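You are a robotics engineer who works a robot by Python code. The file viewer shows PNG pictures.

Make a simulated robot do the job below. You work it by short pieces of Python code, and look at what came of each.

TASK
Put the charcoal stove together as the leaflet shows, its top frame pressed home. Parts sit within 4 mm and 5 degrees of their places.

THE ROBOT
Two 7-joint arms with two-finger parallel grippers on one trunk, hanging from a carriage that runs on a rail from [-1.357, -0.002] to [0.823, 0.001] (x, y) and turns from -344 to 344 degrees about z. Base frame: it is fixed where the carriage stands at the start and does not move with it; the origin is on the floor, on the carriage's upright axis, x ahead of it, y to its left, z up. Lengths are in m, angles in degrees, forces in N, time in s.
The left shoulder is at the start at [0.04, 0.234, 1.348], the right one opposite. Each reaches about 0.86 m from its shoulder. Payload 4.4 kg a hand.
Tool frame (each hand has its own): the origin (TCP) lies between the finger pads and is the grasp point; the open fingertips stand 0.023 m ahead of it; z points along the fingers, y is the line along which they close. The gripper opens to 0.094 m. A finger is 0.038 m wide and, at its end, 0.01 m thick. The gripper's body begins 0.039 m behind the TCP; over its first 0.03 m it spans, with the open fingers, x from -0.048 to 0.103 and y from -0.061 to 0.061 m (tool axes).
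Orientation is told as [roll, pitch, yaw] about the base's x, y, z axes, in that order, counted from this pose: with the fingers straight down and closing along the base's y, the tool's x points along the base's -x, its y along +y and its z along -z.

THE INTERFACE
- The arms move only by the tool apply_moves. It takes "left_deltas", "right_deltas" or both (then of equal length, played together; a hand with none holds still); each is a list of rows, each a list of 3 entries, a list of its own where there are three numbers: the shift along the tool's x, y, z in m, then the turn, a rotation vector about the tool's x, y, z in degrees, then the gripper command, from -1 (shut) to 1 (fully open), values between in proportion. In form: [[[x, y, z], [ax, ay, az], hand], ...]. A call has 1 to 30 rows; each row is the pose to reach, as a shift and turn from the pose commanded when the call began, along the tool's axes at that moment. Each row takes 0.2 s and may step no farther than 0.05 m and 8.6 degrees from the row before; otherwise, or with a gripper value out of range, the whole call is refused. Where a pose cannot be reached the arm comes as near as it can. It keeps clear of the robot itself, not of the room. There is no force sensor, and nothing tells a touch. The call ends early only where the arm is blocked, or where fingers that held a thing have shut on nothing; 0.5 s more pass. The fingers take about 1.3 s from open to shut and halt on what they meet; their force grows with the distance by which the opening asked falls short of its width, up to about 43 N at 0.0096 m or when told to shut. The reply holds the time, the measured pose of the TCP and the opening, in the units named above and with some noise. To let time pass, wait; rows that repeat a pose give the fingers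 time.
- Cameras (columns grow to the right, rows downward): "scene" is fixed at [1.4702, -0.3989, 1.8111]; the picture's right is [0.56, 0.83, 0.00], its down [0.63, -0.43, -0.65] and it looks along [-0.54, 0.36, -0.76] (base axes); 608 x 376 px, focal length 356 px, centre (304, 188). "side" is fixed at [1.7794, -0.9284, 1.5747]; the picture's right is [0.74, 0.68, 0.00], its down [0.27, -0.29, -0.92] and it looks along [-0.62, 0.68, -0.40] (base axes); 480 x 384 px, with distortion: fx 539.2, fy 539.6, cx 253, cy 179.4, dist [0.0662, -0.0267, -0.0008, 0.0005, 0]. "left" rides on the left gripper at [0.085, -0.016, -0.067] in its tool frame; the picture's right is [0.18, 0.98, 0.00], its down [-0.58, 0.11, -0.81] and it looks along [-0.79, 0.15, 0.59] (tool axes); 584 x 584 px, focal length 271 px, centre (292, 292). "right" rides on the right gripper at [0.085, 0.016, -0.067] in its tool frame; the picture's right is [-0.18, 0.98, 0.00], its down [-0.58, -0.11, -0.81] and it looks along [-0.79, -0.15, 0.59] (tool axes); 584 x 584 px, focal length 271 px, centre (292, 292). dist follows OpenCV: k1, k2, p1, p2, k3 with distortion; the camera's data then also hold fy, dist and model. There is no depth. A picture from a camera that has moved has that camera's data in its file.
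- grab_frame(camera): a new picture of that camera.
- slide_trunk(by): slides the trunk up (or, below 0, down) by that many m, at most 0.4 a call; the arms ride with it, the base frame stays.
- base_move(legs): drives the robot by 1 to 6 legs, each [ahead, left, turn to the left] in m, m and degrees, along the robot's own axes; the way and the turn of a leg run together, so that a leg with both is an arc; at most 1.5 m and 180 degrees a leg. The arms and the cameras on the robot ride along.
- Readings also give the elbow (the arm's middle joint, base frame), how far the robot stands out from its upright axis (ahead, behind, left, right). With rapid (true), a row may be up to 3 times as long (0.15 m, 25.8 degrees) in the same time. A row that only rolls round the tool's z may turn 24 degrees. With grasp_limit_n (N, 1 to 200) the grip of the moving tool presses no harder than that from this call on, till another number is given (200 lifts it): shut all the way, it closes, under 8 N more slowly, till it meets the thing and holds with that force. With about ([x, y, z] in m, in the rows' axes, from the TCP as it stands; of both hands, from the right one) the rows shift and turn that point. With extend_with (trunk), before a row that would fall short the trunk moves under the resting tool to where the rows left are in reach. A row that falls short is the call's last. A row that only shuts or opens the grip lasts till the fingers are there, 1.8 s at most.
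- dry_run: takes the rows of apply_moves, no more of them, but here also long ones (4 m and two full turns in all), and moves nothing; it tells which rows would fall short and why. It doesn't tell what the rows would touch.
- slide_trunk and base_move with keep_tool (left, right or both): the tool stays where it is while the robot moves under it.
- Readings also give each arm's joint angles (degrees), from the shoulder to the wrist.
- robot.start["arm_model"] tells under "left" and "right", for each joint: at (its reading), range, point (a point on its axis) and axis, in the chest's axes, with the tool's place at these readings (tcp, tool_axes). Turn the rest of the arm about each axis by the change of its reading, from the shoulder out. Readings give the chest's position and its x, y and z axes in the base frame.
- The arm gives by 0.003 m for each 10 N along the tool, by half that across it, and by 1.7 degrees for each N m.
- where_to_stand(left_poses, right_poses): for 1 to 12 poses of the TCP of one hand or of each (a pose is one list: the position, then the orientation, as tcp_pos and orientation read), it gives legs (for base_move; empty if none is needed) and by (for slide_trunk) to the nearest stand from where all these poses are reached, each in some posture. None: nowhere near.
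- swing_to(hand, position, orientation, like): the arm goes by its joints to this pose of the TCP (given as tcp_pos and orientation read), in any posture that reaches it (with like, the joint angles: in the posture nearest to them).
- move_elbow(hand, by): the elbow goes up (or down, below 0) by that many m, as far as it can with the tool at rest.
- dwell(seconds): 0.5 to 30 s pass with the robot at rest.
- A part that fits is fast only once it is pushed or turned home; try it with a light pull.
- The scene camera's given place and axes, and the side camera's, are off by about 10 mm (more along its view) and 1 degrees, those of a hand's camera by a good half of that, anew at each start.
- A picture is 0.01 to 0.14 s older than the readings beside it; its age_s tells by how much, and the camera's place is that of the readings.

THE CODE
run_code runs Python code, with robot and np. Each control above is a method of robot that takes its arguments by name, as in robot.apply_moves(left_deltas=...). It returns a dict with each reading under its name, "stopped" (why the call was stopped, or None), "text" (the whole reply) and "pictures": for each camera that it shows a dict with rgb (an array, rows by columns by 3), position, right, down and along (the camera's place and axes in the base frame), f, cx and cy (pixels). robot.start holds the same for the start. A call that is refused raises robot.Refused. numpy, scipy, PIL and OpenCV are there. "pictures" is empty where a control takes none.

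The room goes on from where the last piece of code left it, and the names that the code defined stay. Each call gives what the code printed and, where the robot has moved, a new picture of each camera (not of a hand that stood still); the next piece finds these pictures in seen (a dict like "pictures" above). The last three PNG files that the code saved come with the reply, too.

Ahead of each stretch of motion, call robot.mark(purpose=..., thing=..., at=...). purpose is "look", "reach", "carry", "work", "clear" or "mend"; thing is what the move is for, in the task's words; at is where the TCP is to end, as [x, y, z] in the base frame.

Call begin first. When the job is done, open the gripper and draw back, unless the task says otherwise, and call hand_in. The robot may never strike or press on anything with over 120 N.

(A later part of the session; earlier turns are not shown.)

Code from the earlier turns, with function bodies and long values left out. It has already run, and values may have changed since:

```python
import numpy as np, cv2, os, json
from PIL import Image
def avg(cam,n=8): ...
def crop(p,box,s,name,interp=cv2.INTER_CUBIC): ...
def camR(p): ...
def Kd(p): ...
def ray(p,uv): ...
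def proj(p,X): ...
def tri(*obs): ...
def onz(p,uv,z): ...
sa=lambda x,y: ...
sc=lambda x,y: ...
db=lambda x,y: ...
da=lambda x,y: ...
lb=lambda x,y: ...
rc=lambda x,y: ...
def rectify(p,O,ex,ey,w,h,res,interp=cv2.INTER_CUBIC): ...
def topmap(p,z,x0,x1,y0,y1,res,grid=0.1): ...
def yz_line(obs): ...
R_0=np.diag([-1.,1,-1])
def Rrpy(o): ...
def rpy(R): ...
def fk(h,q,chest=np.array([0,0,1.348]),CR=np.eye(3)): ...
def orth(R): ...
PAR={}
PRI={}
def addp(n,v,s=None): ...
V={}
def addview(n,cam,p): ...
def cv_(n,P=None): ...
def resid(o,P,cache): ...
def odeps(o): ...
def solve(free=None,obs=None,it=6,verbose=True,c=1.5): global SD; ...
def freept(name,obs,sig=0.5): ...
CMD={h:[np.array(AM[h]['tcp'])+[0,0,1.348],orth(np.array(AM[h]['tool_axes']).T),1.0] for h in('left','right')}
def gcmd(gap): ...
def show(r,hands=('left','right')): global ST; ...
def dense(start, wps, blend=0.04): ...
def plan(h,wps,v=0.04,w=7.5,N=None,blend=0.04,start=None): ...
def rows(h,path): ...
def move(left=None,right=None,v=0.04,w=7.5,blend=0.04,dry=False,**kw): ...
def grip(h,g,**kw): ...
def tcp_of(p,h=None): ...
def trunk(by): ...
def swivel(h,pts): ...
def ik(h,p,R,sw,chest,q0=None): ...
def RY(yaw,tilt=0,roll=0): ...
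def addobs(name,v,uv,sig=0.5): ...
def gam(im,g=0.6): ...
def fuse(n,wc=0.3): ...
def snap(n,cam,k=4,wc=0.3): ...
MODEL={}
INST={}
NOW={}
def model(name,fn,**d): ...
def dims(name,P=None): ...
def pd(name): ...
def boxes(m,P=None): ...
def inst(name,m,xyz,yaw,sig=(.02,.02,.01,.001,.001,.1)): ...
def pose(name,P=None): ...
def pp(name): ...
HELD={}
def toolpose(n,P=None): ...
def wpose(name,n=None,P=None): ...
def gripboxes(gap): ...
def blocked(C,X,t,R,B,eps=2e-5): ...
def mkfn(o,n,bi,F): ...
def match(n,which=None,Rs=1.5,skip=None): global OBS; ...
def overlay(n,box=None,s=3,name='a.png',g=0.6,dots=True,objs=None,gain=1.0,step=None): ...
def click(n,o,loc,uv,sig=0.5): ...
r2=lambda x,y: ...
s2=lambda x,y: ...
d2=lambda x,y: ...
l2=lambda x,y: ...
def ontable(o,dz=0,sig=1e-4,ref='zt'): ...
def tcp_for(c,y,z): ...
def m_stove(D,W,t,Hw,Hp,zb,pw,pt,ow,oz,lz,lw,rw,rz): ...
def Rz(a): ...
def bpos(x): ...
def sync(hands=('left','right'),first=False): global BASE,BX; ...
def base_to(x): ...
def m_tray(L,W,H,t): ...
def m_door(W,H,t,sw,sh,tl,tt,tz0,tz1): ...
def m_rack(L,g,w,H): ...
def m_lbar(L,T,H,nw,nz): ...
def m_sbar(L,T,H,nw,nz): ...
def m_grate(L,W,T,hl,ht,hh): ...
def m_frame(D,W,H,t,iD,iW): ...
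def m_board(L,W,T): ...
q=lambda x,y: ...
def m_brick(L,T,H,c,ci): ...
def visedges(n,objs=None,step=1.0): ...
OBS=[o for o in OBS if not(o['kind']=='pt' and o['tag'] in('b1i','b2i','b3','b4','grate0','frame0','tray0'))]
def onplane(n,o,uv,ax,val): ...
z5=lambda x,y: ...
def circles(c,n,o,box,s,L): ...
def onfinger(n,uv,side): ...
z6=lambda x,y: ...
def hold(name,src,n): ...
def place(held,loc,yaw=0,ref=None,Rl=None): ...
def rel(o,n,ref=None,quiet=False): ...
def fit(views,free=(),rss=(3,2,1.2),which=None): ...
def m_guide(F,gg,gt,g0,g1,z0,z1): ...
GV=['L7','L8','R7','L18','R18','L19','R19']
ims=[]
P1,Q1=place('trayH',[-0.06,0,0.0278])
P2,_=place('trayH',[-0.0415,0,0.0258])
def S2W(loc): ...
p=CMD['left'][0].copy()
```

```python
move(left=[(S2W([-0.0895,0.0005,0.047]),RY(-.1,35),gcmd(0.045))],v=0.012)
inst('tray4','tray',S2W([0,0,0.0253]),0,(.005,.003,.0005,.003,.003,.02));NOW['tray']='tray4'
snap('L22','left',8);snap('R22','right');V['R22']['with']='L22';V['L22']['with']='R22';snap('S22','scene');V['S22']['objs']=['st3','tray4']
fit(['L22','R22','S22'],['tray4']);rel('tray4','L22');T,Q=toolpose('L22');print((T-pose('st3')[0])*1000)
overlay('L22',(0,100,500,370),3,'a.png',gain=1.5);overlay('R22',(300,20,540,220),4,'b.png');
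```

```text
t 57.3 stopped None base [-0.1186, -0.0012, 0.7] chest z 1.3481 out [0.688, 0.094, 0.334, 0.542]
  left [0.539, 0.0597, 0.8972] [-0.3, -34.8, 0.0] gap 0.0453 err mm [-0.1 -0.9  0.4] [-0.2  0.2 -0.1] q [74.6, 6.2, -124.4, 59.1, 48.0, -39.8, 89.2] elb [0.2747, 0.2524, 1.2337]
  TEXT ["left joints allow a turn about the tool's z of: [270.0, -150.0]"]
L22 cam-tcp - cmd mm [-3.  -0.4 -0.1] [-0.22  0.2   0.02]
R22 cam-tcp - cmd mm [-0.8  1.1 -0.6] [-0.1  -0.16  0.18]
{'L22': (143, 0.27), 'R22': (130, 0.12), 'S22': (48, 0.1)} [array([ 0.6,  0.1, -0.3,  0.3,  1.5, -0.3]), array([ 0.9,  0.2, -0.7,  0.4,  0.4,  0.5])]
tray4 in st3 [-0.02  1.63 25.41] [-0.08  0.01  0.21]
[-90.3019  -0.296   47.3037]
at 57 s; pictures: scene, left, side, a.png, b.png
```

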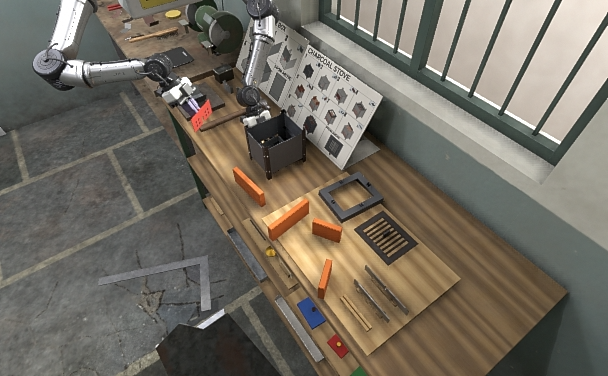

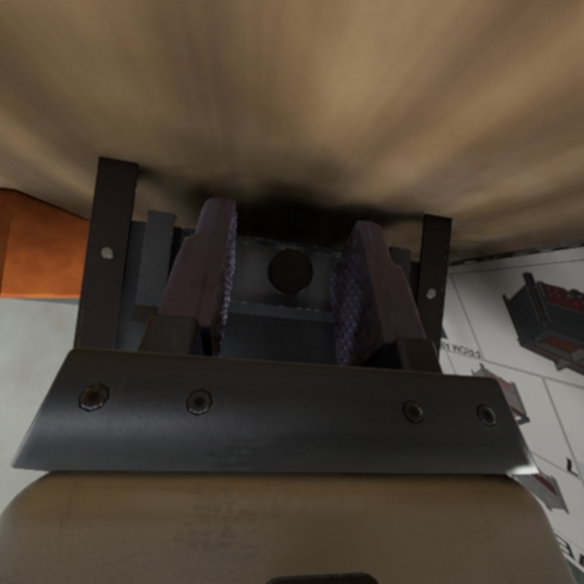

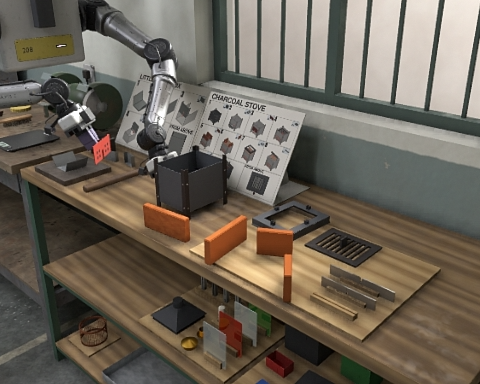

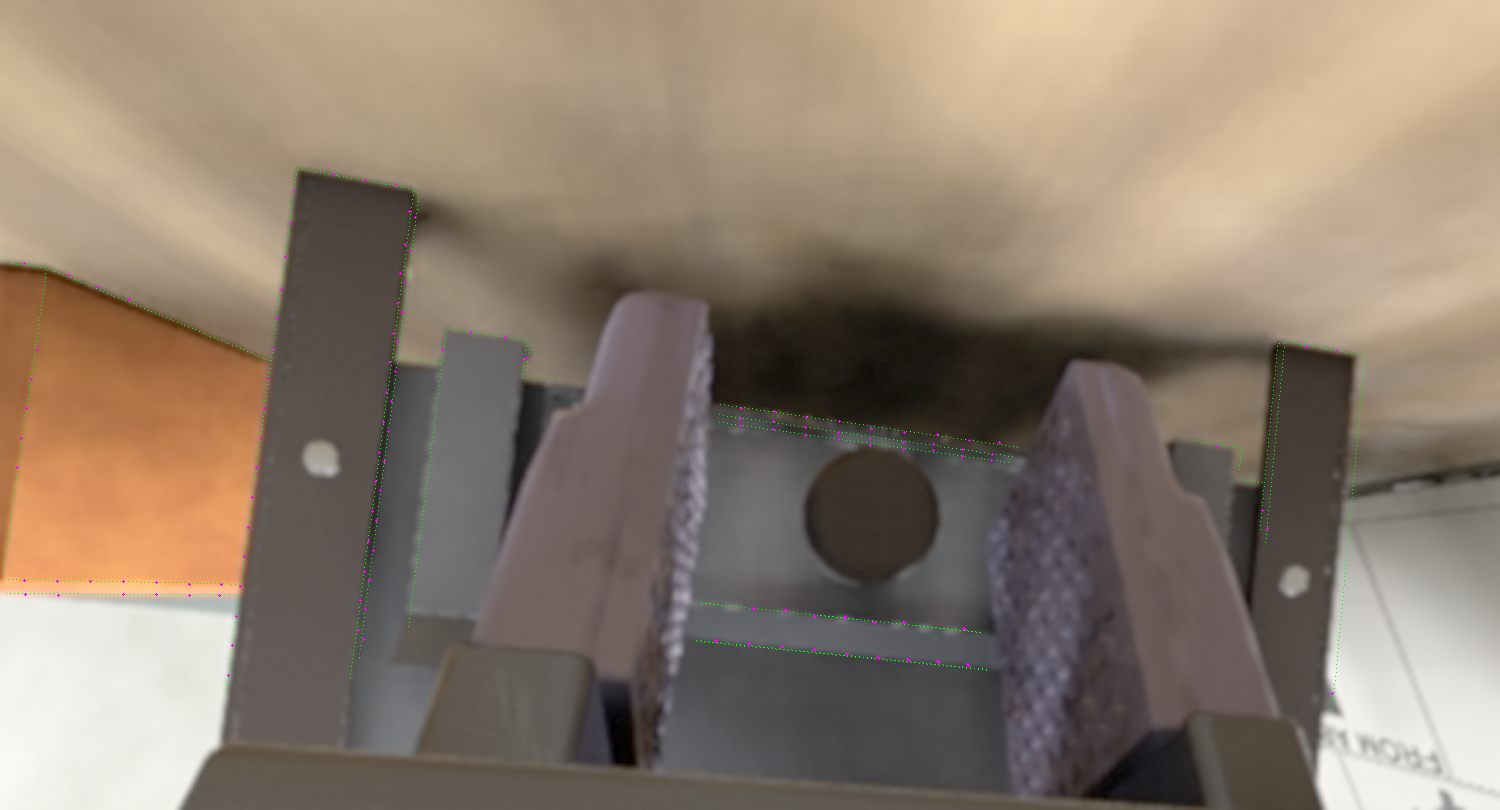

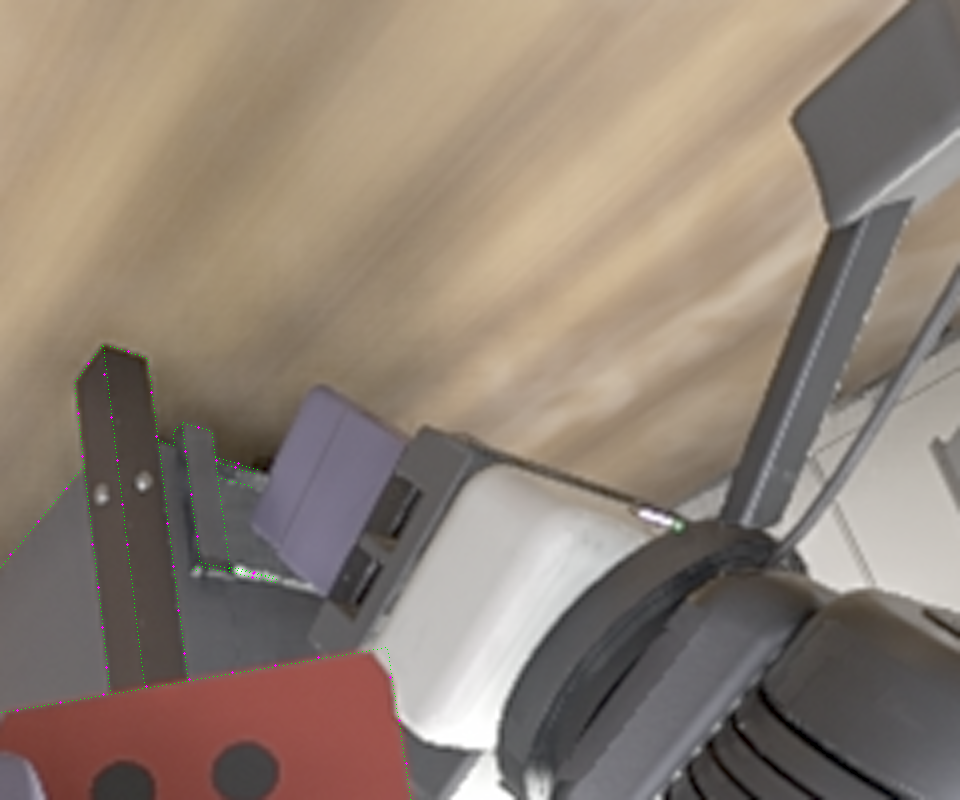

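```python
def allviews(): return sorted({o['view'] for o in OBS if o['kind']=='edge'})
for n in V:
    if n[0] in'LR': PRI['v_'+n][1][:]=[.0006]*3+[.0012]*3
OBS=[o for o in OBS if not(o['kind']=='pt' and o['tag'] in('lbar0','sbar0','lrack0','srack0','drack0','tray1'))]
for n in('L18','L19','L20','L21','L22'): match(n,Rs=4)
solve(it=3,c=6,verbose=False)
for rs in(2,1.2):
    for n in allviews(): match(n,Rs=rs if n[0] in'LR' else 1.2,skip=lambda e:INST[e['o']]=='guide' and e['key'][1]!=2 and e['key'][3]==1)
    solve(it=3,c=2.5,verbose=rs<1.3)
for m in MODEL: pd(m)
for o in NOW.values(): pp(o)
print(PAR['zt'],PAR['zbd'],SD['zt'],PAR['m_left'],SD['m_left'],PAR['m_right'],SD['m_right'])
print({n:np.round(PAR['v_'+n]*1000,1).tolist() for n in allviews() if n[0] in'LR'})
rel('tray4','L22')
overlay('L18',(0,0,500,330),3,'a.png',gain=1.5);
```

```text
{'S0': (236, 0.19), 'D0': (255, 0.13), 'L0': (263, 0.23), 'L1': (382, 0.2), 'R9': (261, 0.11), 'R10': (309, 0.12), 'L9': (235, 0.14), 'D13': (20, 0.17), 'D14': (22, 0.23), 'D2': (51, 0.18), 'D8': (59, 0.18), 'L10': (129, 0.17), 'L11': (60, 0.19), 'L13': (9, 0.08), 'L14': (112, 0.19), 'L15': (140, 0.19), 'L17': (75, 0.35), 'L18': (354, 0.17), 'L19': (132, 0.25), 'L2': (470, 0.24), 'L20': (123, 0.28), 'L21': (81, 0.19), 'L22': (163, 0.17), 'L3': (226, 0.18), 'L4': (176, 0.28), 'L7': (408, 0.21), 'L8': (337, 0.18), 'R0': (226, 0.11), 'R11': (141, 0.12), 'R13': (47, 0.11), 'R17': (61, 0.09), 'R18': (201, 0.15), 'R19': (219, 0.13), 'R2': (108, 0.13), 'R20': (128, 0.1), 'R21': (153, 0.11), 'R22': (130, 0.11), 'R7': (90, 0.12), 'R8': (128, 0.12), 'S13': (30, 0.08), 'S14': (31, 0.23), 'S2': (43, 0.29), 'S22': (48, 0.1), 'S8': (48, 0.16)}
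stove {'D': ((64.8), (0.0)), 'W': ((79.7), (0.0)), 't': ((1.6), (0.0)), 'Hw': ((144.3), (0.1)), 'Hp': ((159.5), (0.1)), 'zb': ((25.5), (0.1)), 'pw': ((15.1), (0.0)), 'pt': ((1.8), (0.0)), 'ow': ((47.1), (0.1)), 'oz': ((59.7), (0.1)), 'lz': ((83.4), (0.1)), 'lw': ((11.6), (0.0)), 'rw': ((47.1), (0.0)), 'rz': ((33.4), (0.1))}
tray {'L': ((62.0), (0.1)), 'W': ((44.6), (0.1)), 'H': ((28.7), (0.0)), 't': ((0.5), (0.1))}
door {'W': ((57.7), (0.1)), 'H': ((53.7), (0.1)), 't': ((1.6), (0.1)), 'sw': ((5.1), (0.1)), 'sh': ((25.8), (0.4)), 'tl': ((22.3), (0.3)), 'tt': ((3.9), (0.1)), 'tz0': ((33.7), (0.2)), 'tz1': ((53.1), (0.1))}
lbrick {'L': ((78.8), (0.1)), 'T': ((17.9), (0.0)), 'H': ((69.1), (0.0)), 'c': ((3.0), (0.0)), 'ci': ((1.5), (0.0))}
sbrick {'L': ((45.0), (0.1)), 'T': ((17.9), (0.0)), 'H': ((69.1), (0.1)), 'c': ((3.0), (0.0)), 'ci': ((1.5), (0.0))}
drack {'L': ((55.9), (0.1)), 'g': ((1.1), (0.2)), 'w': ((7.7), (0.2)), 'H': ((13.3), (0.1))}
lbar {'L': ((84.5), (0.2)), 'T': ((2.7), (0.2)), 'H': ((25.9), (0.1)), 'nw': ((2.0), (0.1)), 'nz': ((13.0), (2.0))}
sbar {'L': ((69.7), (0.1)), 'T': ((3.4), (0.2)), 'H': ((25.7), (0.1)), 'nw': ((2.3), (1.0)), 'nz': ((13.0), (2.0))}
lrack {'L': ((50.7), (0.1)), 'g': ((2.1), (0.2)), 'w': ((8.1), (0.1)), 'H': ((9.2), (0.1))}
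srack {'L': ((50.0), (5.0)), 'g': ((2.2), (0.2)), 'w': ((7.9), (0.1)), 'H': ((9.0), (0.1))}
grate {'L': ((78.2), (0.1)), 'W': ((63.2), (0.1)), 'T': ((5.1), (0.1)), 'hl': ((12.9), (0.2)), 'ht': ((4.6), (0.3)), 'hh': ((28.3), (0.2))}
frame {'D': ((70.8), (0.1)), 'W': ((85.4), (0.1)), 'H': ((20.9), (0.1)), 't': ((3.9), (0.2)), 'iD': ((46.5), (0.1)), 'iW': ((61.5), (0.1))}
guide {'F': ((66.5), (0.0)), 'gg': ((2.7), (0.2)), 'gt': ((1.7), (0.2)), 'g0': ((49.8), (0.1)), 'g1': ((59.2), (0.2)), 'z0': ((19.9), (0.1)), 'z1': ((62.0), (4.0))}
st3 [0.6286 0.0598 0.8498] [ 0.04  0.   -0.09] sd [0.19 0.18 0.32] [0.01 0.01 0.03]
drack0 [ 1.2527 -0.0875  0.8587] [-0.03  0.03  0.2 ] sd [0.23 0.25 0.34] [0.06 0.05 0.1 ]
lbar0 [1.2525 0.0214 0.8586] [-0.02 -0.05 -0.14] sd [0.23 0.25 0.34] [0.31 0.04 0.07]
sbar0 [ 1.2526 -0.0327  0.8585] [0.99 0.   0.2 ] sd [0.23 0.27 0.34] [0.41 0.05 0.11]
lrack0 [1.2535 0.0218 0.8586] [ 0.01 -0.03  0.24] sd [0.25 0.24 0.34] [0.06 0.05 0.13]
srack0 [ 1.2551 -0.033   0.8587] [-0.01  0.01  0.37] sd [19.98  0.28  0.34] [0.06 0.05 0.14]
grate0 [1.1223 0.1467 0.8586] [-0.01  0.07  0.05] sd [0.22 0.21 0.34] [0.04 0.04 0.11]
frame0 [0.9374 0.1594 0.8582] [ 0.19  0.01 -4.57] sd [0.18 0.18 0.33] [0.04 0.03 0.06]
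b1i [ 0.7108 -0.1074  0.8501] [-0.04 -0.04  6.29] sd [0.19 0.18 0.33] [0.04 0.03 0.03]
b2i [ 0.9118 -0.0736  0.8589] [-0.03 -0.08 98.42] sd [0.18 0.18 0.33] [0.05 0.04 0.07]
b3 [ 1.0135 -0.0025  0.8589] [ 0.04 -0.01 31.42] sd [0.19 0.19 0.33] [0.05 0.05 0.1 ]
b4 [ 1.1377 -0.1041  0.8589] [  0.02  -0.02 -51.49] sd [0.2  0.23 0.33] [0.03 0.04 0.04]
tray4 [0.629  0.0618 0.8754] [-0.07  0.03 -0.42] sd [0.55 1.37 0.33] [0.15 0.16 0.86]
doorH [ 0.0026  0.0003 -0.061 ] [ 0.17 29.74  0.32] sd [0.29 0.24 0.39] [0.08 0.14 0.08]
gd3 [0.6286 0.0598 0.8498] [ 0.04  0.   -0.09] sd [0.19 0.19 0.32] [0.01 0.01 0.03]
[0.85] [0.8586] [0.0003] [-0.0002 -0.0027  0.0069 -0.0026  0.0074 -0.0008] [0.0002 0.0003 0.0003 0.0004 0.0005 0.0004] [ 0.0024  0.0003 -0.0027  0.0027  0.0016  0.0053] [0.0003 0.0004 0.0003 0.0005 0.0005 0.0004]
{'L0': [-0.4, -0.1, -0.3, -1.7, -0.5, 0.7], 'L1': [-0.5, -0.2, 0.1, -0.8, 1.0, 1.3], 'L10': [-0.7, 0.1, 0.4, -0.0, 0.9, -2.3], 'L11': [0.0, 0.5, -0.4, 1.1, 0.3, 0.4], 'L13': [0.3, 0.1, -0.5, -0.1, 0.1, 0.6], 'L14': [0.6, 0.6, 0.0, 0.9, -0.6, 0.5], 'L15': [0.5, 0.4, 0.0, -0.2, -1.4, -0.0], 'L17': [0.0, -0.0, -0.0, -0.1, -0.2, -0.1], 'L18': [1.6, 0.2, -0.0, 0.2, 2.0, -1.3], 'L19': [1.0, -0.2, -1.2, -0.4, 1.3, -0.2], 'L2': [-0.0, -0.3, 0.2, -2.4, -0.3, 0.9], 'L20': [1.5, 0.9, -0.6, 1.3, 2.2, -1.3], 'L21': [1.5, 0.7, -0.5, 0.2, 0.9, 0.1], 'L22': [1.1, 0.5, -1.1, 0.3, 2.3, -0.6], 'L3': [0.0, 0.4, -0.3, -1.9, -0.9, 1.5], 'L4': [-0.0, 0.0, -0.0, -0.1, 0.0, 0.0], 'L7': [0.3, -0.1, 0.3, -1.4, -1.4, -0.3], 'L8': [0.2, -0.2, 0.6, -0.2, 0.4, -0.6], 'L9': [-0.8, -0.5, -0.1, 1.5, 0.2, -0.0], 'R0': [-0.1, -0.0, 0.1, 0.4, -0.2, 0.9], 'R10': [-0.4, -0.1, 0.1, -1.0, 1.5, -1.6], 'R11': [-0.3, -0.6, 0.0, -1.6, -0.3, -0.5], 'R13': [0.0, 0.0, 0.0, -0.2, -0.0, -0.1], 'R17': [-0.4, -0.4, 0.2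, -0.0, -0.8, -0.2], 'R18': [0.7, -0.1, 0.1, 0.0, -0.2, 0.1], 'R19': [0.4, 0.3, 0.1, 0.7, -0.1, 1.1], 'R2': [0.1, -0.3, 0.2, 0.6, -0.3, 0.8], 'R20': [0.4, 0.1, -0.3, 0.4, 0.5, 0.1], 'R21': [0.4, 0.1, 0.1, 0.2, 0.3, 0.4], 'R22': [0.4, -0.0, -0.3, 0.4, 0.2, 0.3], 'R7': [-0.9, 0.3, -0.2, 0.5, 0.1, 0.7], 'R8': [-0.1, -0.0, -0.4, 0.1, -0.2, 0.3], 'R9': [0.2, 0.6, 0.2, -0.4, 0.7, -2.0]}
tray4 in st3 [ 0.43  2.07 25.54] [-0.1   0.03 -0.33]
at 57 s; pictures: a.png
```

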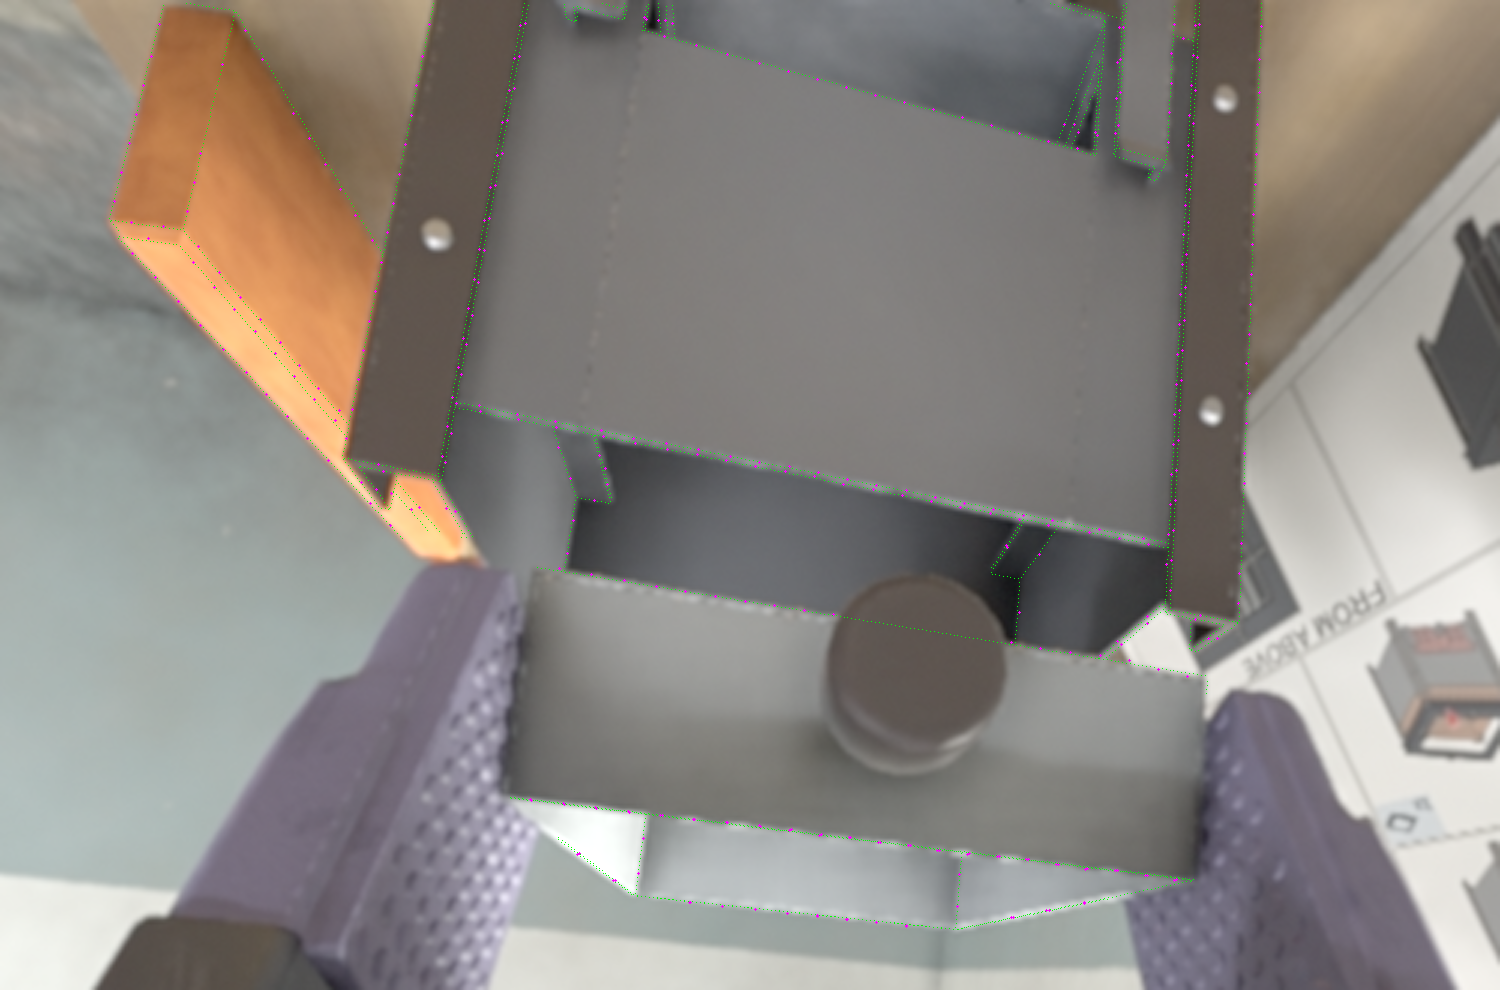

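```python
def move(left=None,right=None,v=0.04,w=8.3,blend=0.04,dry=False,delay={},**kw):
    W={h:x for h,x in(('left',left),('right',right)) if x}
    if delay:
        PP={h:[tuple(CMD[h])]*delay.get(h,0)+plan(h,x,v,w,None,blend) for h,x in W.items()};N=max(map(len,PP.values()))
        PP={h:p+[p[-1]]*(N-len(p)) for h,p in PP.items()}
    else:
        N=max(len(plan(h,x,v,w,None,blend)) for h,x in W.items());PP={h:plan(h,x,v,w,N,blend) for h,x in W.items()}
    sel=np.unique(np.linspace(0,N-1,min(N,30)).round().astype(int))
    d=robot.dry_run(**{h+'_deltas':rows(h,[PP[h][i] for i in sel]) for h in W})
    if dry or 'every row is in reach' not in d['text']:
        print(N,'rows; dry:',d['text'])
        if dry: return PP
        raise RuntimeError('not in reach')
    for ch in np.array_split(np.arange(N),int(np.ceil(N/30))):
        r=robot.apply_moves(**{h+'_deltas':rows(h,[PP[h][i] for i in ch]) for h in W},**kw)
        for h in W: CMD[h]=list(PP[h][ch[-1]])
        if r['stopped']: show(r);raise RuntimeError('stopped')
    show(r,tuple(W));return r
# clearance check with sampled boxes
def handboxes(g):
    g=(g+1)/2*0.047
    return np.array([[-.019,.019,g,g+.011,0,.023],[-.019,.019,-g-.011,-g,0,.023],[-.02,.02,g,g+.016,-.04,0],[-.02,.02,-g-.016,-g,-.04,0],[-.025,.025,-.062,.062,-.10,-.039],[-.048,0,-.02,.02,-.09,-.039],[.02,.115,-.04,.04,-.11,-.045],[-.06,.06,-.06,.06,-.225,-.10]]).reshape(-1,3,2)
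def surf(B,step=0.008):
    out=[]
    for b in B:
        ax=[np.linspace(lo,hi,max(2,int((hi-lo)/step)+1)) for lo,hi in b];G=np.stack(np.meshgrid(*ax,indexing='ij'),-1).reshape(-1,3)
        out.append(G[((G==b[:,0])|(G==b[:,1])).any(1)])
    return np.vstack(out)
def dist(X,t,R,B):
    x=(X-t)@R;d=np.maximum(B[None,:,:,0]-x[:,None],x[:,None]-B[None,:,:,1]);return float((np.linalg.norm(np.maximum(d,0),axis=2)+np.minimum(d.max(2),0)).min())
_e=np.array([0,.368-.2176,1.117-.856]);_L=np.linalg.norm(_e);_e/=_L
FIXED={'leaflets':(np.array([0,.2176,.856]),np.array([[1,0,0],_e,np.cross([1,0,0],_e)]).T,np.array([[[-.1,.818],[0,_L],[-.003,0]]])),'bench':(np.zeros(3),np.eye(3),np.array([[[0,1.55],[-.16,.46],[.8,.85]],[[.83,1.35],[-.135,.22],[.85,.8586]],[[.28,.33],[-.12,.21],[.85,.88]],[[-1,2],[.459,.6],[.8,1.1]]]))}
def check(PP):
    N=len(next(iter(PP.values())));res={}
    for i in range(N):
        bodies={}
        for h in CMD:
            p,Q,g=PP[h][i] if h in PP else CMD[h];bodies[h]=[(h,p,Q,handboxes(g))]
            for o in NOW.values():
                if HELD.get(o)==h: t,R=pose(o);bodies[h].append((o,p+Q@R_0@t,Q@R_0@R,boxes(INST[o])))
        env=[(o,*pose(o),boxes(INST[o])) for o in NOW.values() if o not in HELD]+[(k,*v) for k,v in FIXED.items()]
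        for h in PP:
            for a,p,Q,B in bodies[h]:
                X=surf(B)@Q.T+p
                for o,t,R,B2 in env+bodies['left' if h=='right' else 'right']:
                    if o not in FIXED and np.linalg.norm(t-p)>0.4: continue
                    d=dist(X,t,R,B2)
                    if d<res.get((a,o),(0.03,))[0]: res[a,o]=(d,i)
    print('near:',{a+'/'+b:(round(d*1000,1),i) for (a,b),(d,i) in res.items()},'of',N);return res
Pd,Qd=place('doorH',[-0.0664-0.005,0,0.074])
WL=[(S2W([-0.135,0,0.047]),RY(0,35),gcmd(0.045),0.03),([0.50,0.13,1.04],RY(-35,15),gcmd(0.035),0.05),([0.56,0.19,1.10],RY(-90,0),gcmd(0.03))]
WR=[(Pd+[-0.03,-0.02,0.015],Qd,-1,0.02),(Pd,Qd,-1)]
PP=move(left=WL,right=WR,delay={'right':8},dry=True);res=check(PP)
```

```text
17 rows; dry: every row is in reach
near: {'left/st3': (14.1, 0), 'left/tray4': (10.1, 0), 'left/gd3': (15.8, 0), 'left/bench': (17.0, 0), 'doorH/st3': (4.2, 16), 'right/st3': (9.5, 16), 'doorH/tray4': (21.5, 16), 'doorH/gd3': (12.0, 16)} of 17
at 57 s; pictures: scene, side
```

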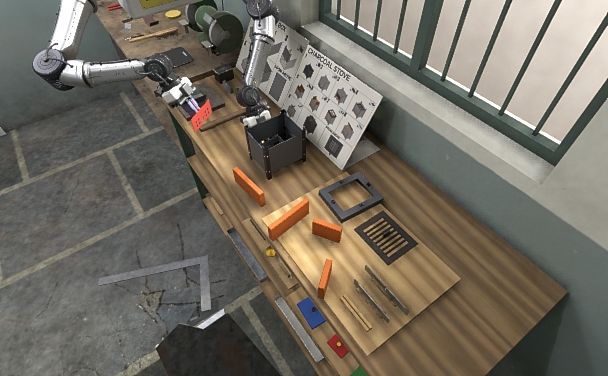

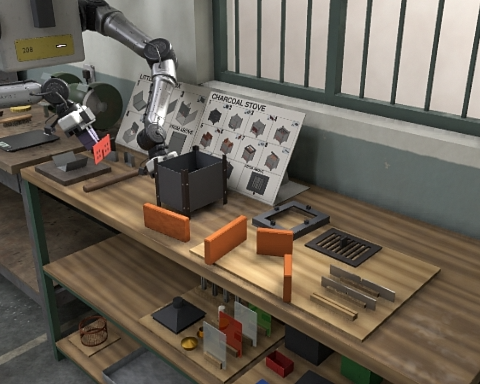

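```python
robot.mark(purpose='clear',thing='ash tray',at=[0.50,0.13,1.04])
PPl=plan('left',WL,0.04,8.3)
r=robot.apply_moves(left_deltas=rows('left',PPl[:8]));CMD['left']=list(PPl[7]);show(r,('left',));assert not r['stopped']
snap('L23','left',8);snap('R23','right');V['R23']['with']='L23';V['L23']['with']='R23'
robot.mark(purpose='carry',thing='door',at=(Pd+[0.004,0,-0.053]).tolist())
move(left=WL[2:],right=WR,v=0.032)
snap('L24','left',8);snap('R24','right');V['R24']['with']='L24';V['L24']['with']='R24'
fit(['L23','R23'],['tray4']);rel('tray4','L23')
fit(['R24']);rel('doorH','R24');fit(['L24'],which=['st3','gd3','b1i','frame0'])
overlay('R24',(120,60,480,350),4,'a.png',gain=1.3);overlay('L24',(200,100,400,300),5,'b.png',gain=1.3);
```

```text
t 59.4 stopped None base [-0.1186, -0.0012, 0.7] chest z 1.3486 out [0.68, 0.094, 0.449, 0.542]
  left [0.5108, 0.1408, 1.0458] [0.9, -12.6, -45.7] gap 0.035 err mm [-1.7  0.5 -1.9] [-0.5  0.5 -0.1] q [90.8, 24.6, -116.5, 76.3, 95.4, -52.3, 4.5] elb [0.2677, 0.3666, 1.3422]
  TEXT ["left joints allow a turn about the tool's z of: [170.0, -170.0]"]
L23 cam-tcp - cmd mm [-2.1  0.2  0.4] [-0.56  0.42 -0.12]
R23 cam-tcp - cmd mm [-0.7  1.1 -0.7] [-0.1  -0.16  0.18]
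t 62.0 stopped None base [-0.1186, -0.0012, 0.7] chest z 1.3481 out [0.735, 0.094, 0.415, 0.297]
  left [0.5601, 0.1914, 1.0997] [-0.1, -0.4, -90.0] gap 0.0321 err mm [ 0.1  1.4 -0.3] [-0.4  0.1 -0. ] q [91.4, 19.7, -111.4, 55.3, 103.8, -73.6, -57.4] elb [0.2781, 0.3371, 1.3458]
  right [0.5238, 0.0604, 0.9735] [-0.2, -30.1, -0.1] gap 0.0032 err mm [-0.9  0.6 -2. ] [-0.2 -0.4  0.2] q [57.3, -1.1, -72.7, 58.3, 26.9, -70.8, 61.7] elb [0.2443, -0.1957, 1.156]
  TEXT ["left joints allow a turn about the tool's z of: [110.0, -240.0]", "right joints allow a turn about the tool's z of: [140.0, -260.0]"]
L24 cam-tcp - cmd mm [-1.3  2.5 -0.9] [-0.44  0.07  0.02]
R24 cam-tcp - cmd mm [-1.5  0.1 -0.1] [-0.2  -0.32  0.04]
{'L23': (214, 0.19), 'R23': (199, 0.1)} [array([ 1.9,  0. , -0.5,  0.2,  0.9, -0.9]), array([ 0.4,  0.3,  0.2, -0.1,  0. ,  0.6])]
tray4 in st3 [ 0.32  1.89 25.56] [-0.11 -0.01 -0.64]
{'R24': (338, 0.11)} [array([ 0.2,  0.1, -0.5,  0.3,  0.6,  0.5])]
doorH in st3 [-72.19  -0.64  73.43] [-0.17 -0.34  0.04]
{'L24': (163, 0.2)} [array([-0.3, -0.4,  0. ,  1.2,  1.1, -1.6])]
at 62 s; pictures: scene, right, left, side, a.png, b.png
```

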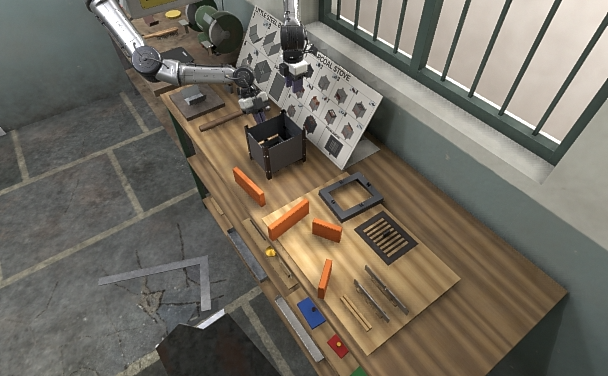

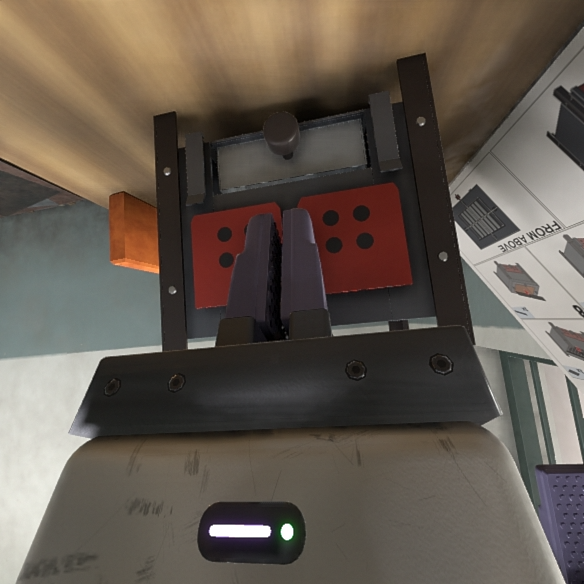

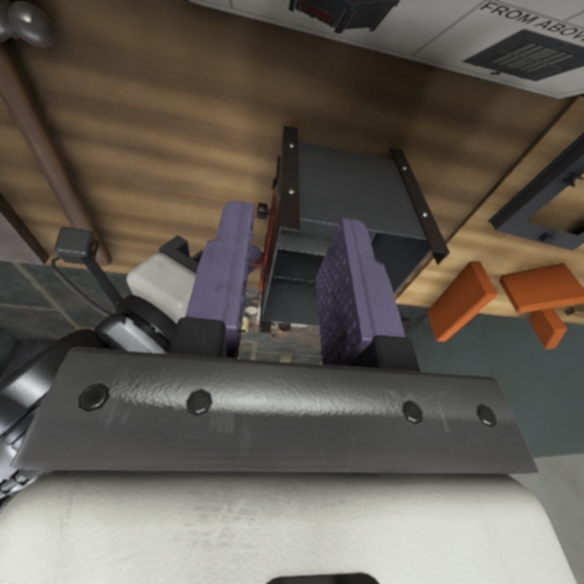

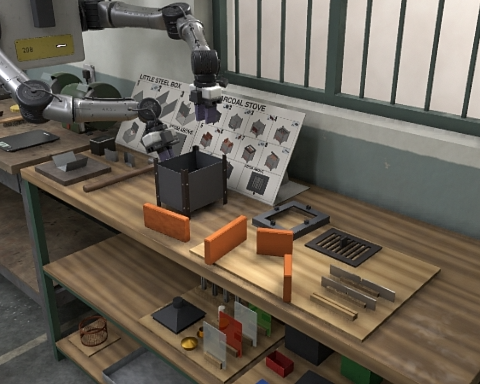

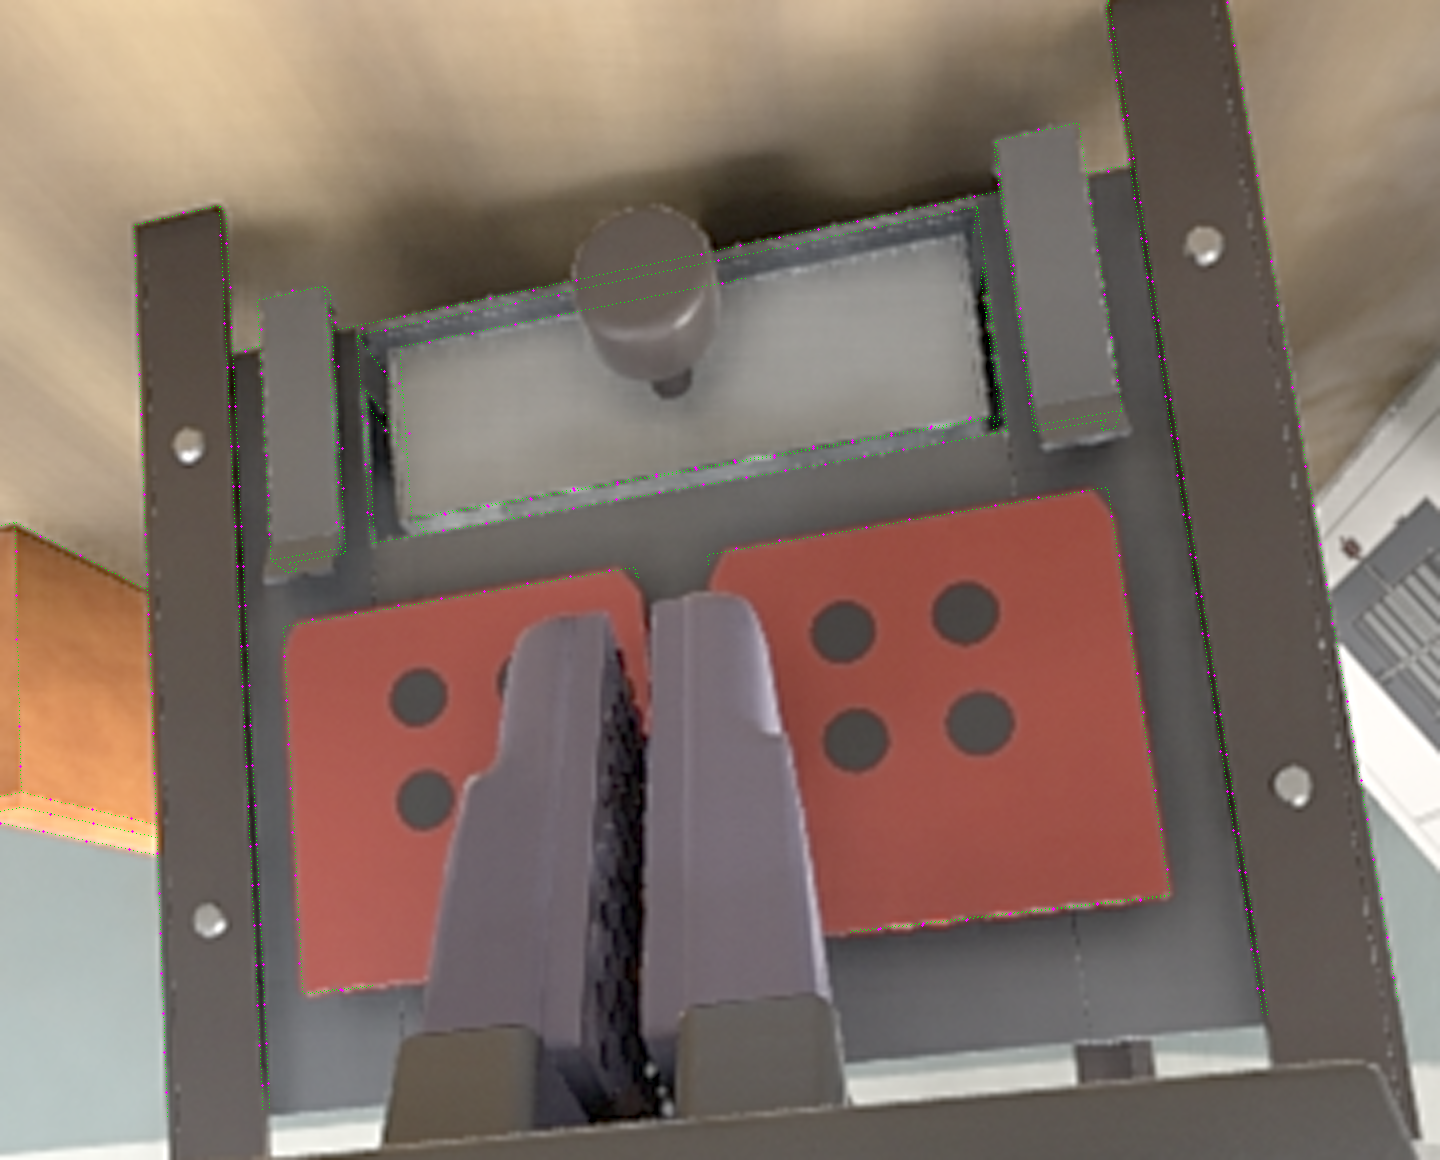

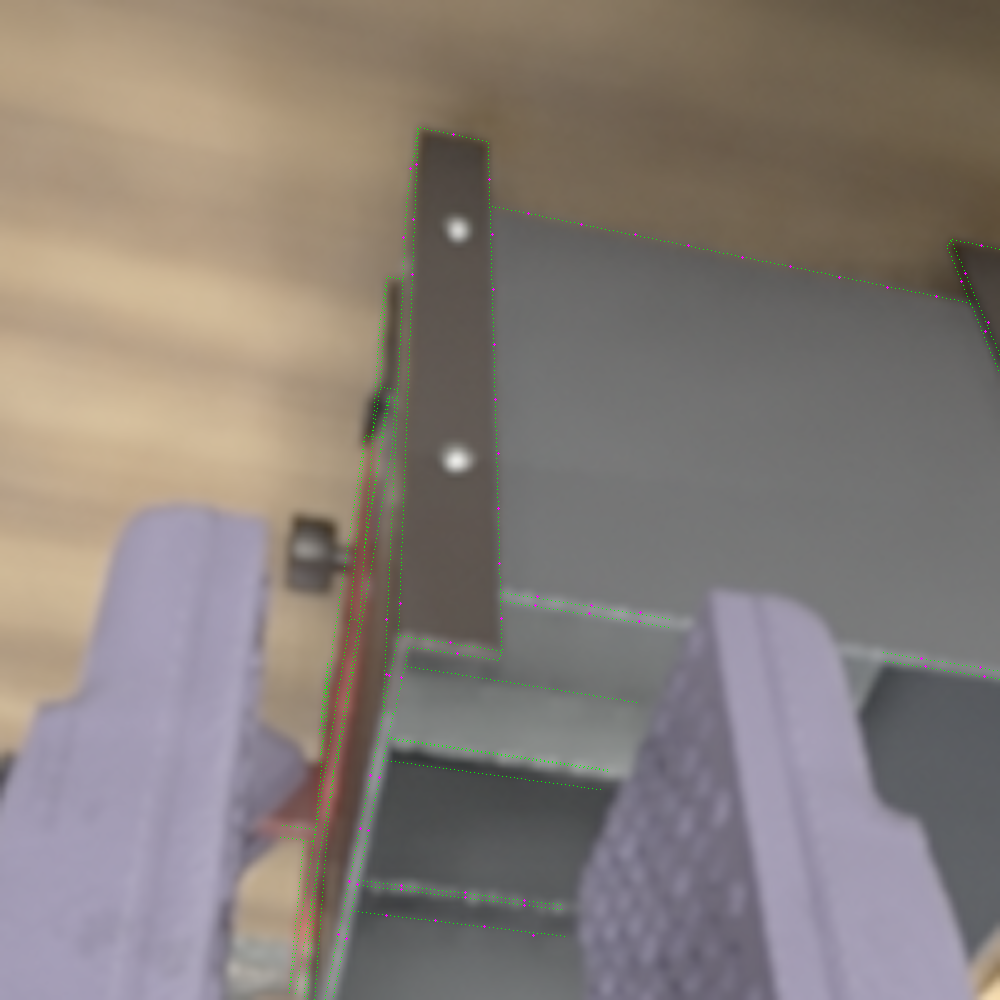

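```python
fit(['R24','L23','R23','L22'],['tray4'],rss=(4,2,1.2),which=['tray4']);rel('tray4','R24')
def nudge(h,held,n,locs,Rl=None,yaw=0,turn=True):
    # waypoints that take the held part from its seen pose to the wanted ones
    T,Q=toolpose(n);out=[]
    for l in locs:
        P_,Q_=place(held,np.array(l[:3])/1000,yaw,Rl=Rl)
        if turn: Qc=Q_@Q.T@CMD[h][1]
        else: Qc=CMD[h][1];P_=T+S2W(np.array(l[:3])/1000)-wpose(held,n)[0]
        out.append((P_+CMD[h][0]-T,Qc,CMD[h][2],l[3]/1000 if len(l)>3 else 0.002))
    return out
move(right=nudge('right','doorH','R24',[(-67.8,0.1,69),(-67.8,0.1,50)]),v=0.007)
snap('R25','right');snap('L25','left',8);V['L25']['with']='R25'
inst('st4','stove',PAR['st3'][:3],np.degrees(PAR['st3'][5]),(.01,.01,.0002,.0005,.0005,.05))
fit(['R25']);rel('doorH','R25')
overlay('R25',(120,60,480,350),3.5,'a.png',gain=1.3);
```

```text
{'R24': (350, 0.11), 'L23': (218, 0.19), 'R23': (200, 0.11), 'L22': (166, 0.16)} [array([ 0.2,  0.1, -0.5,  0.3,  0.6,  0.4]), array([ 1.9, -0. , -0.4,  0.2,  1. , -0.8]), array([ 0.4,  0.2,  0.2, -0.1, -0.1,  0.7]), array([ 1.1,  0.5, -1.1,  0.2,  2.3, -0.5])]
tray4 in st3 [-0.17  0.6  25.77] [-0.2  -0.02 -0.24]
t 63.7 stopped None base [-0.1186, -0.0012, 0.7] chest z 1.3481 out [0.735, 0.094, 0.415, 0.295]
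  right [0.529, 0.0606, 0.9516] [0.1, -29.6, -0.4] gap 0.0032 err mm [-0.4  0.2 -0.7] [-0.1 -0.2  0.1] q [56.3, -2.9, -72.6, 52.7, 26.7, -66.8, 60.3] elb [0.2359, -0.185, 1.15]
  TEXT ["right joints allow a turn about the tool's z of: [140.0, -250.0]"]
R25 cam-tcp - cmd mm [-2.3 -0.   1. ] [-0.06 -0.18  0.2 ]
L25 cam-tcp - cmd mm [-1.2  2.4 -1. ] [-0.44  0.04  0.08]
{'R25': (288, 0.12)} [array([ 0.4, -0.3, -0.5,  0.1,  0.7,  0.5])]
doorH in st3 [-67.8    0.16  50.25] [0.12 0.14 0.05]
at 64 s; pictures: scene, right, side, a.png
```

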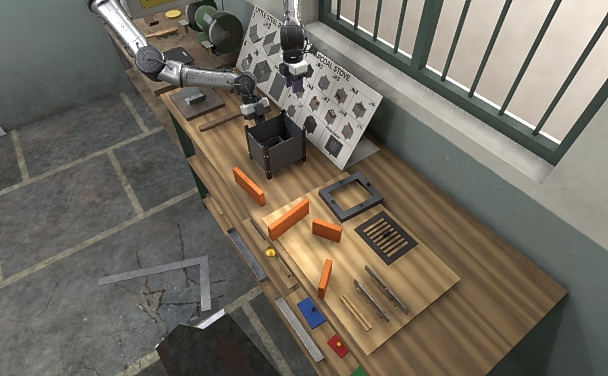

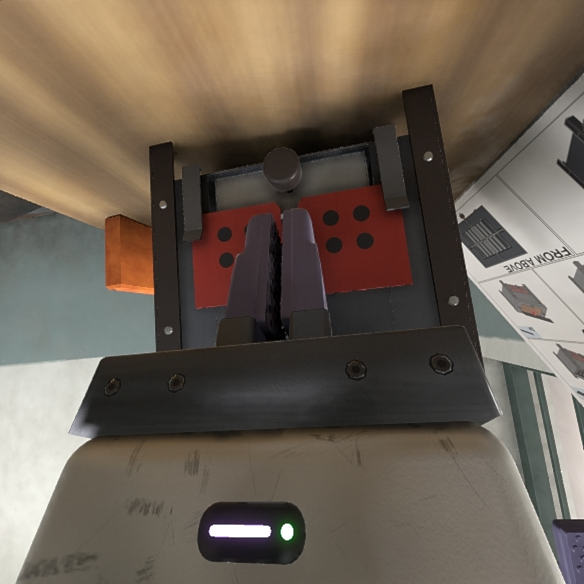

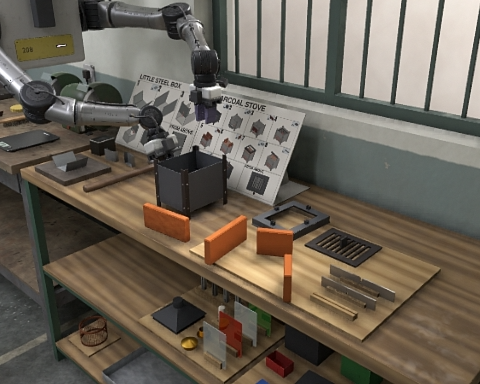

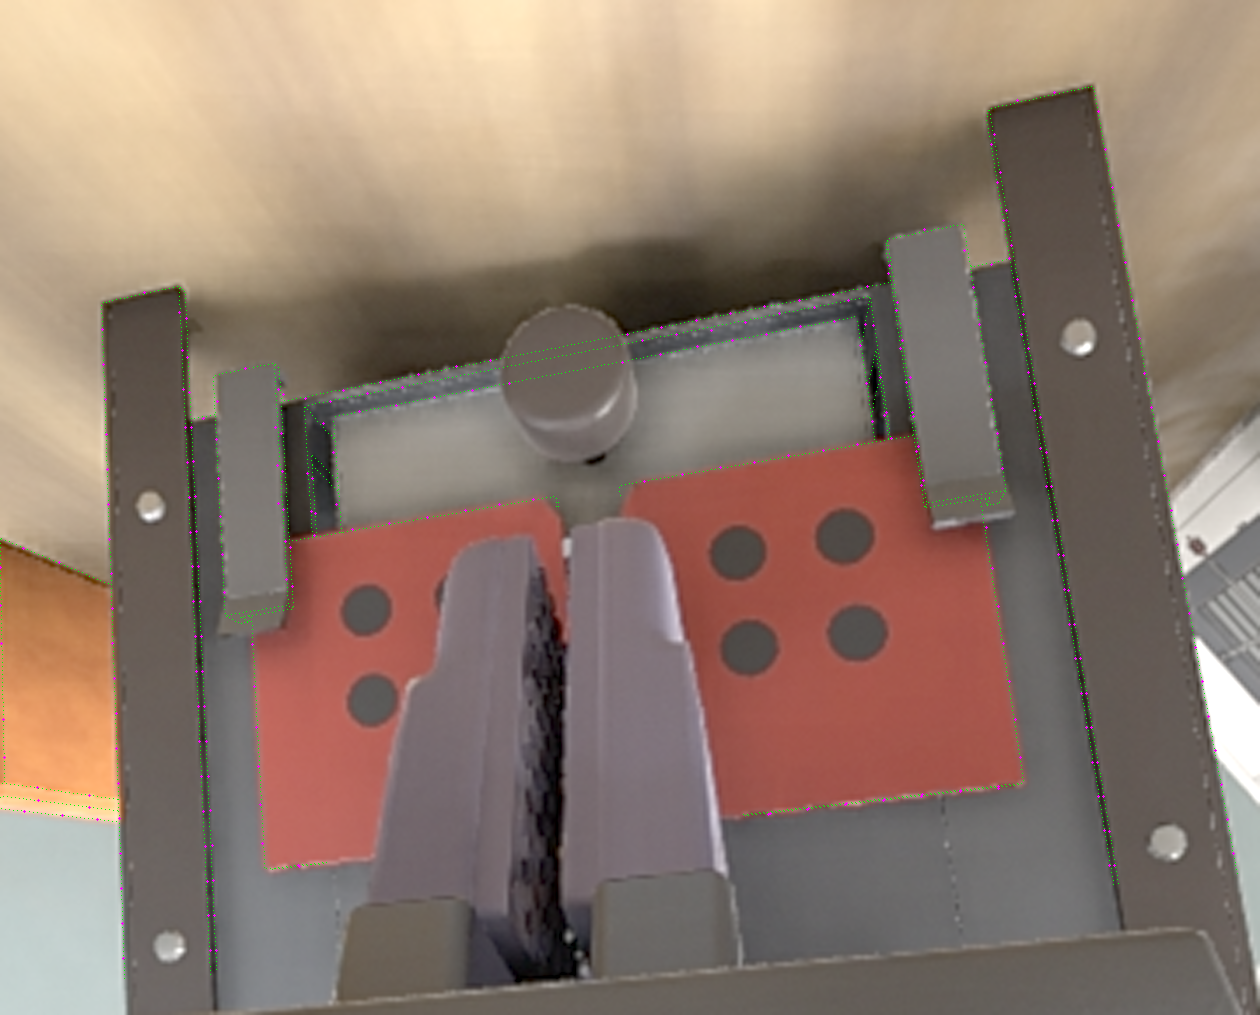

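```python
move(right=nudge('right','doorH','R25',[(-67.9,0.1,21.3)],turn=False),v=0.008)
snap('R26','right',wc=0)
fit(['R26']);rel('doorH','R26')
overlay('R26',(120,100,480,350),3.5,'a.png',gain=1.3);
```

```text
t 65.3 stopped None base [-0.1186, -0.0012, 0.7] chest z 1.3481 out [0.735, 0.094, 0.415, 0.296]
  right [0.5293, 0.0594, 0.9234] [0.1, -29.7, -0.4] gap 0.0032 err mm [ 0.  -0.9  0.1] [-0.1 -0.3  0.1] q [54.8, -4.8, -72.8, 47.2, 25.5, -62.4, 59.7] elb [0.2317, -0.1708, 1.1391]
  TEXT ["right joints allow a turn about the tool's z of: [130.0, -250.0]"]
R26 cam-tcp - cmd mm [-1.  -1.2  0.8] [-0.13 -0.28  0.28]
{'R26': (201, 0.11)} [array([ 1.1, -0.3, -0.7,  0.8,  1.2,  1.1])]
doorH in st3 [-67.7   -0.36  21.93] [0.14 0.08 0.11]
at 65 s; pictures: scene, right, side, a.png
```

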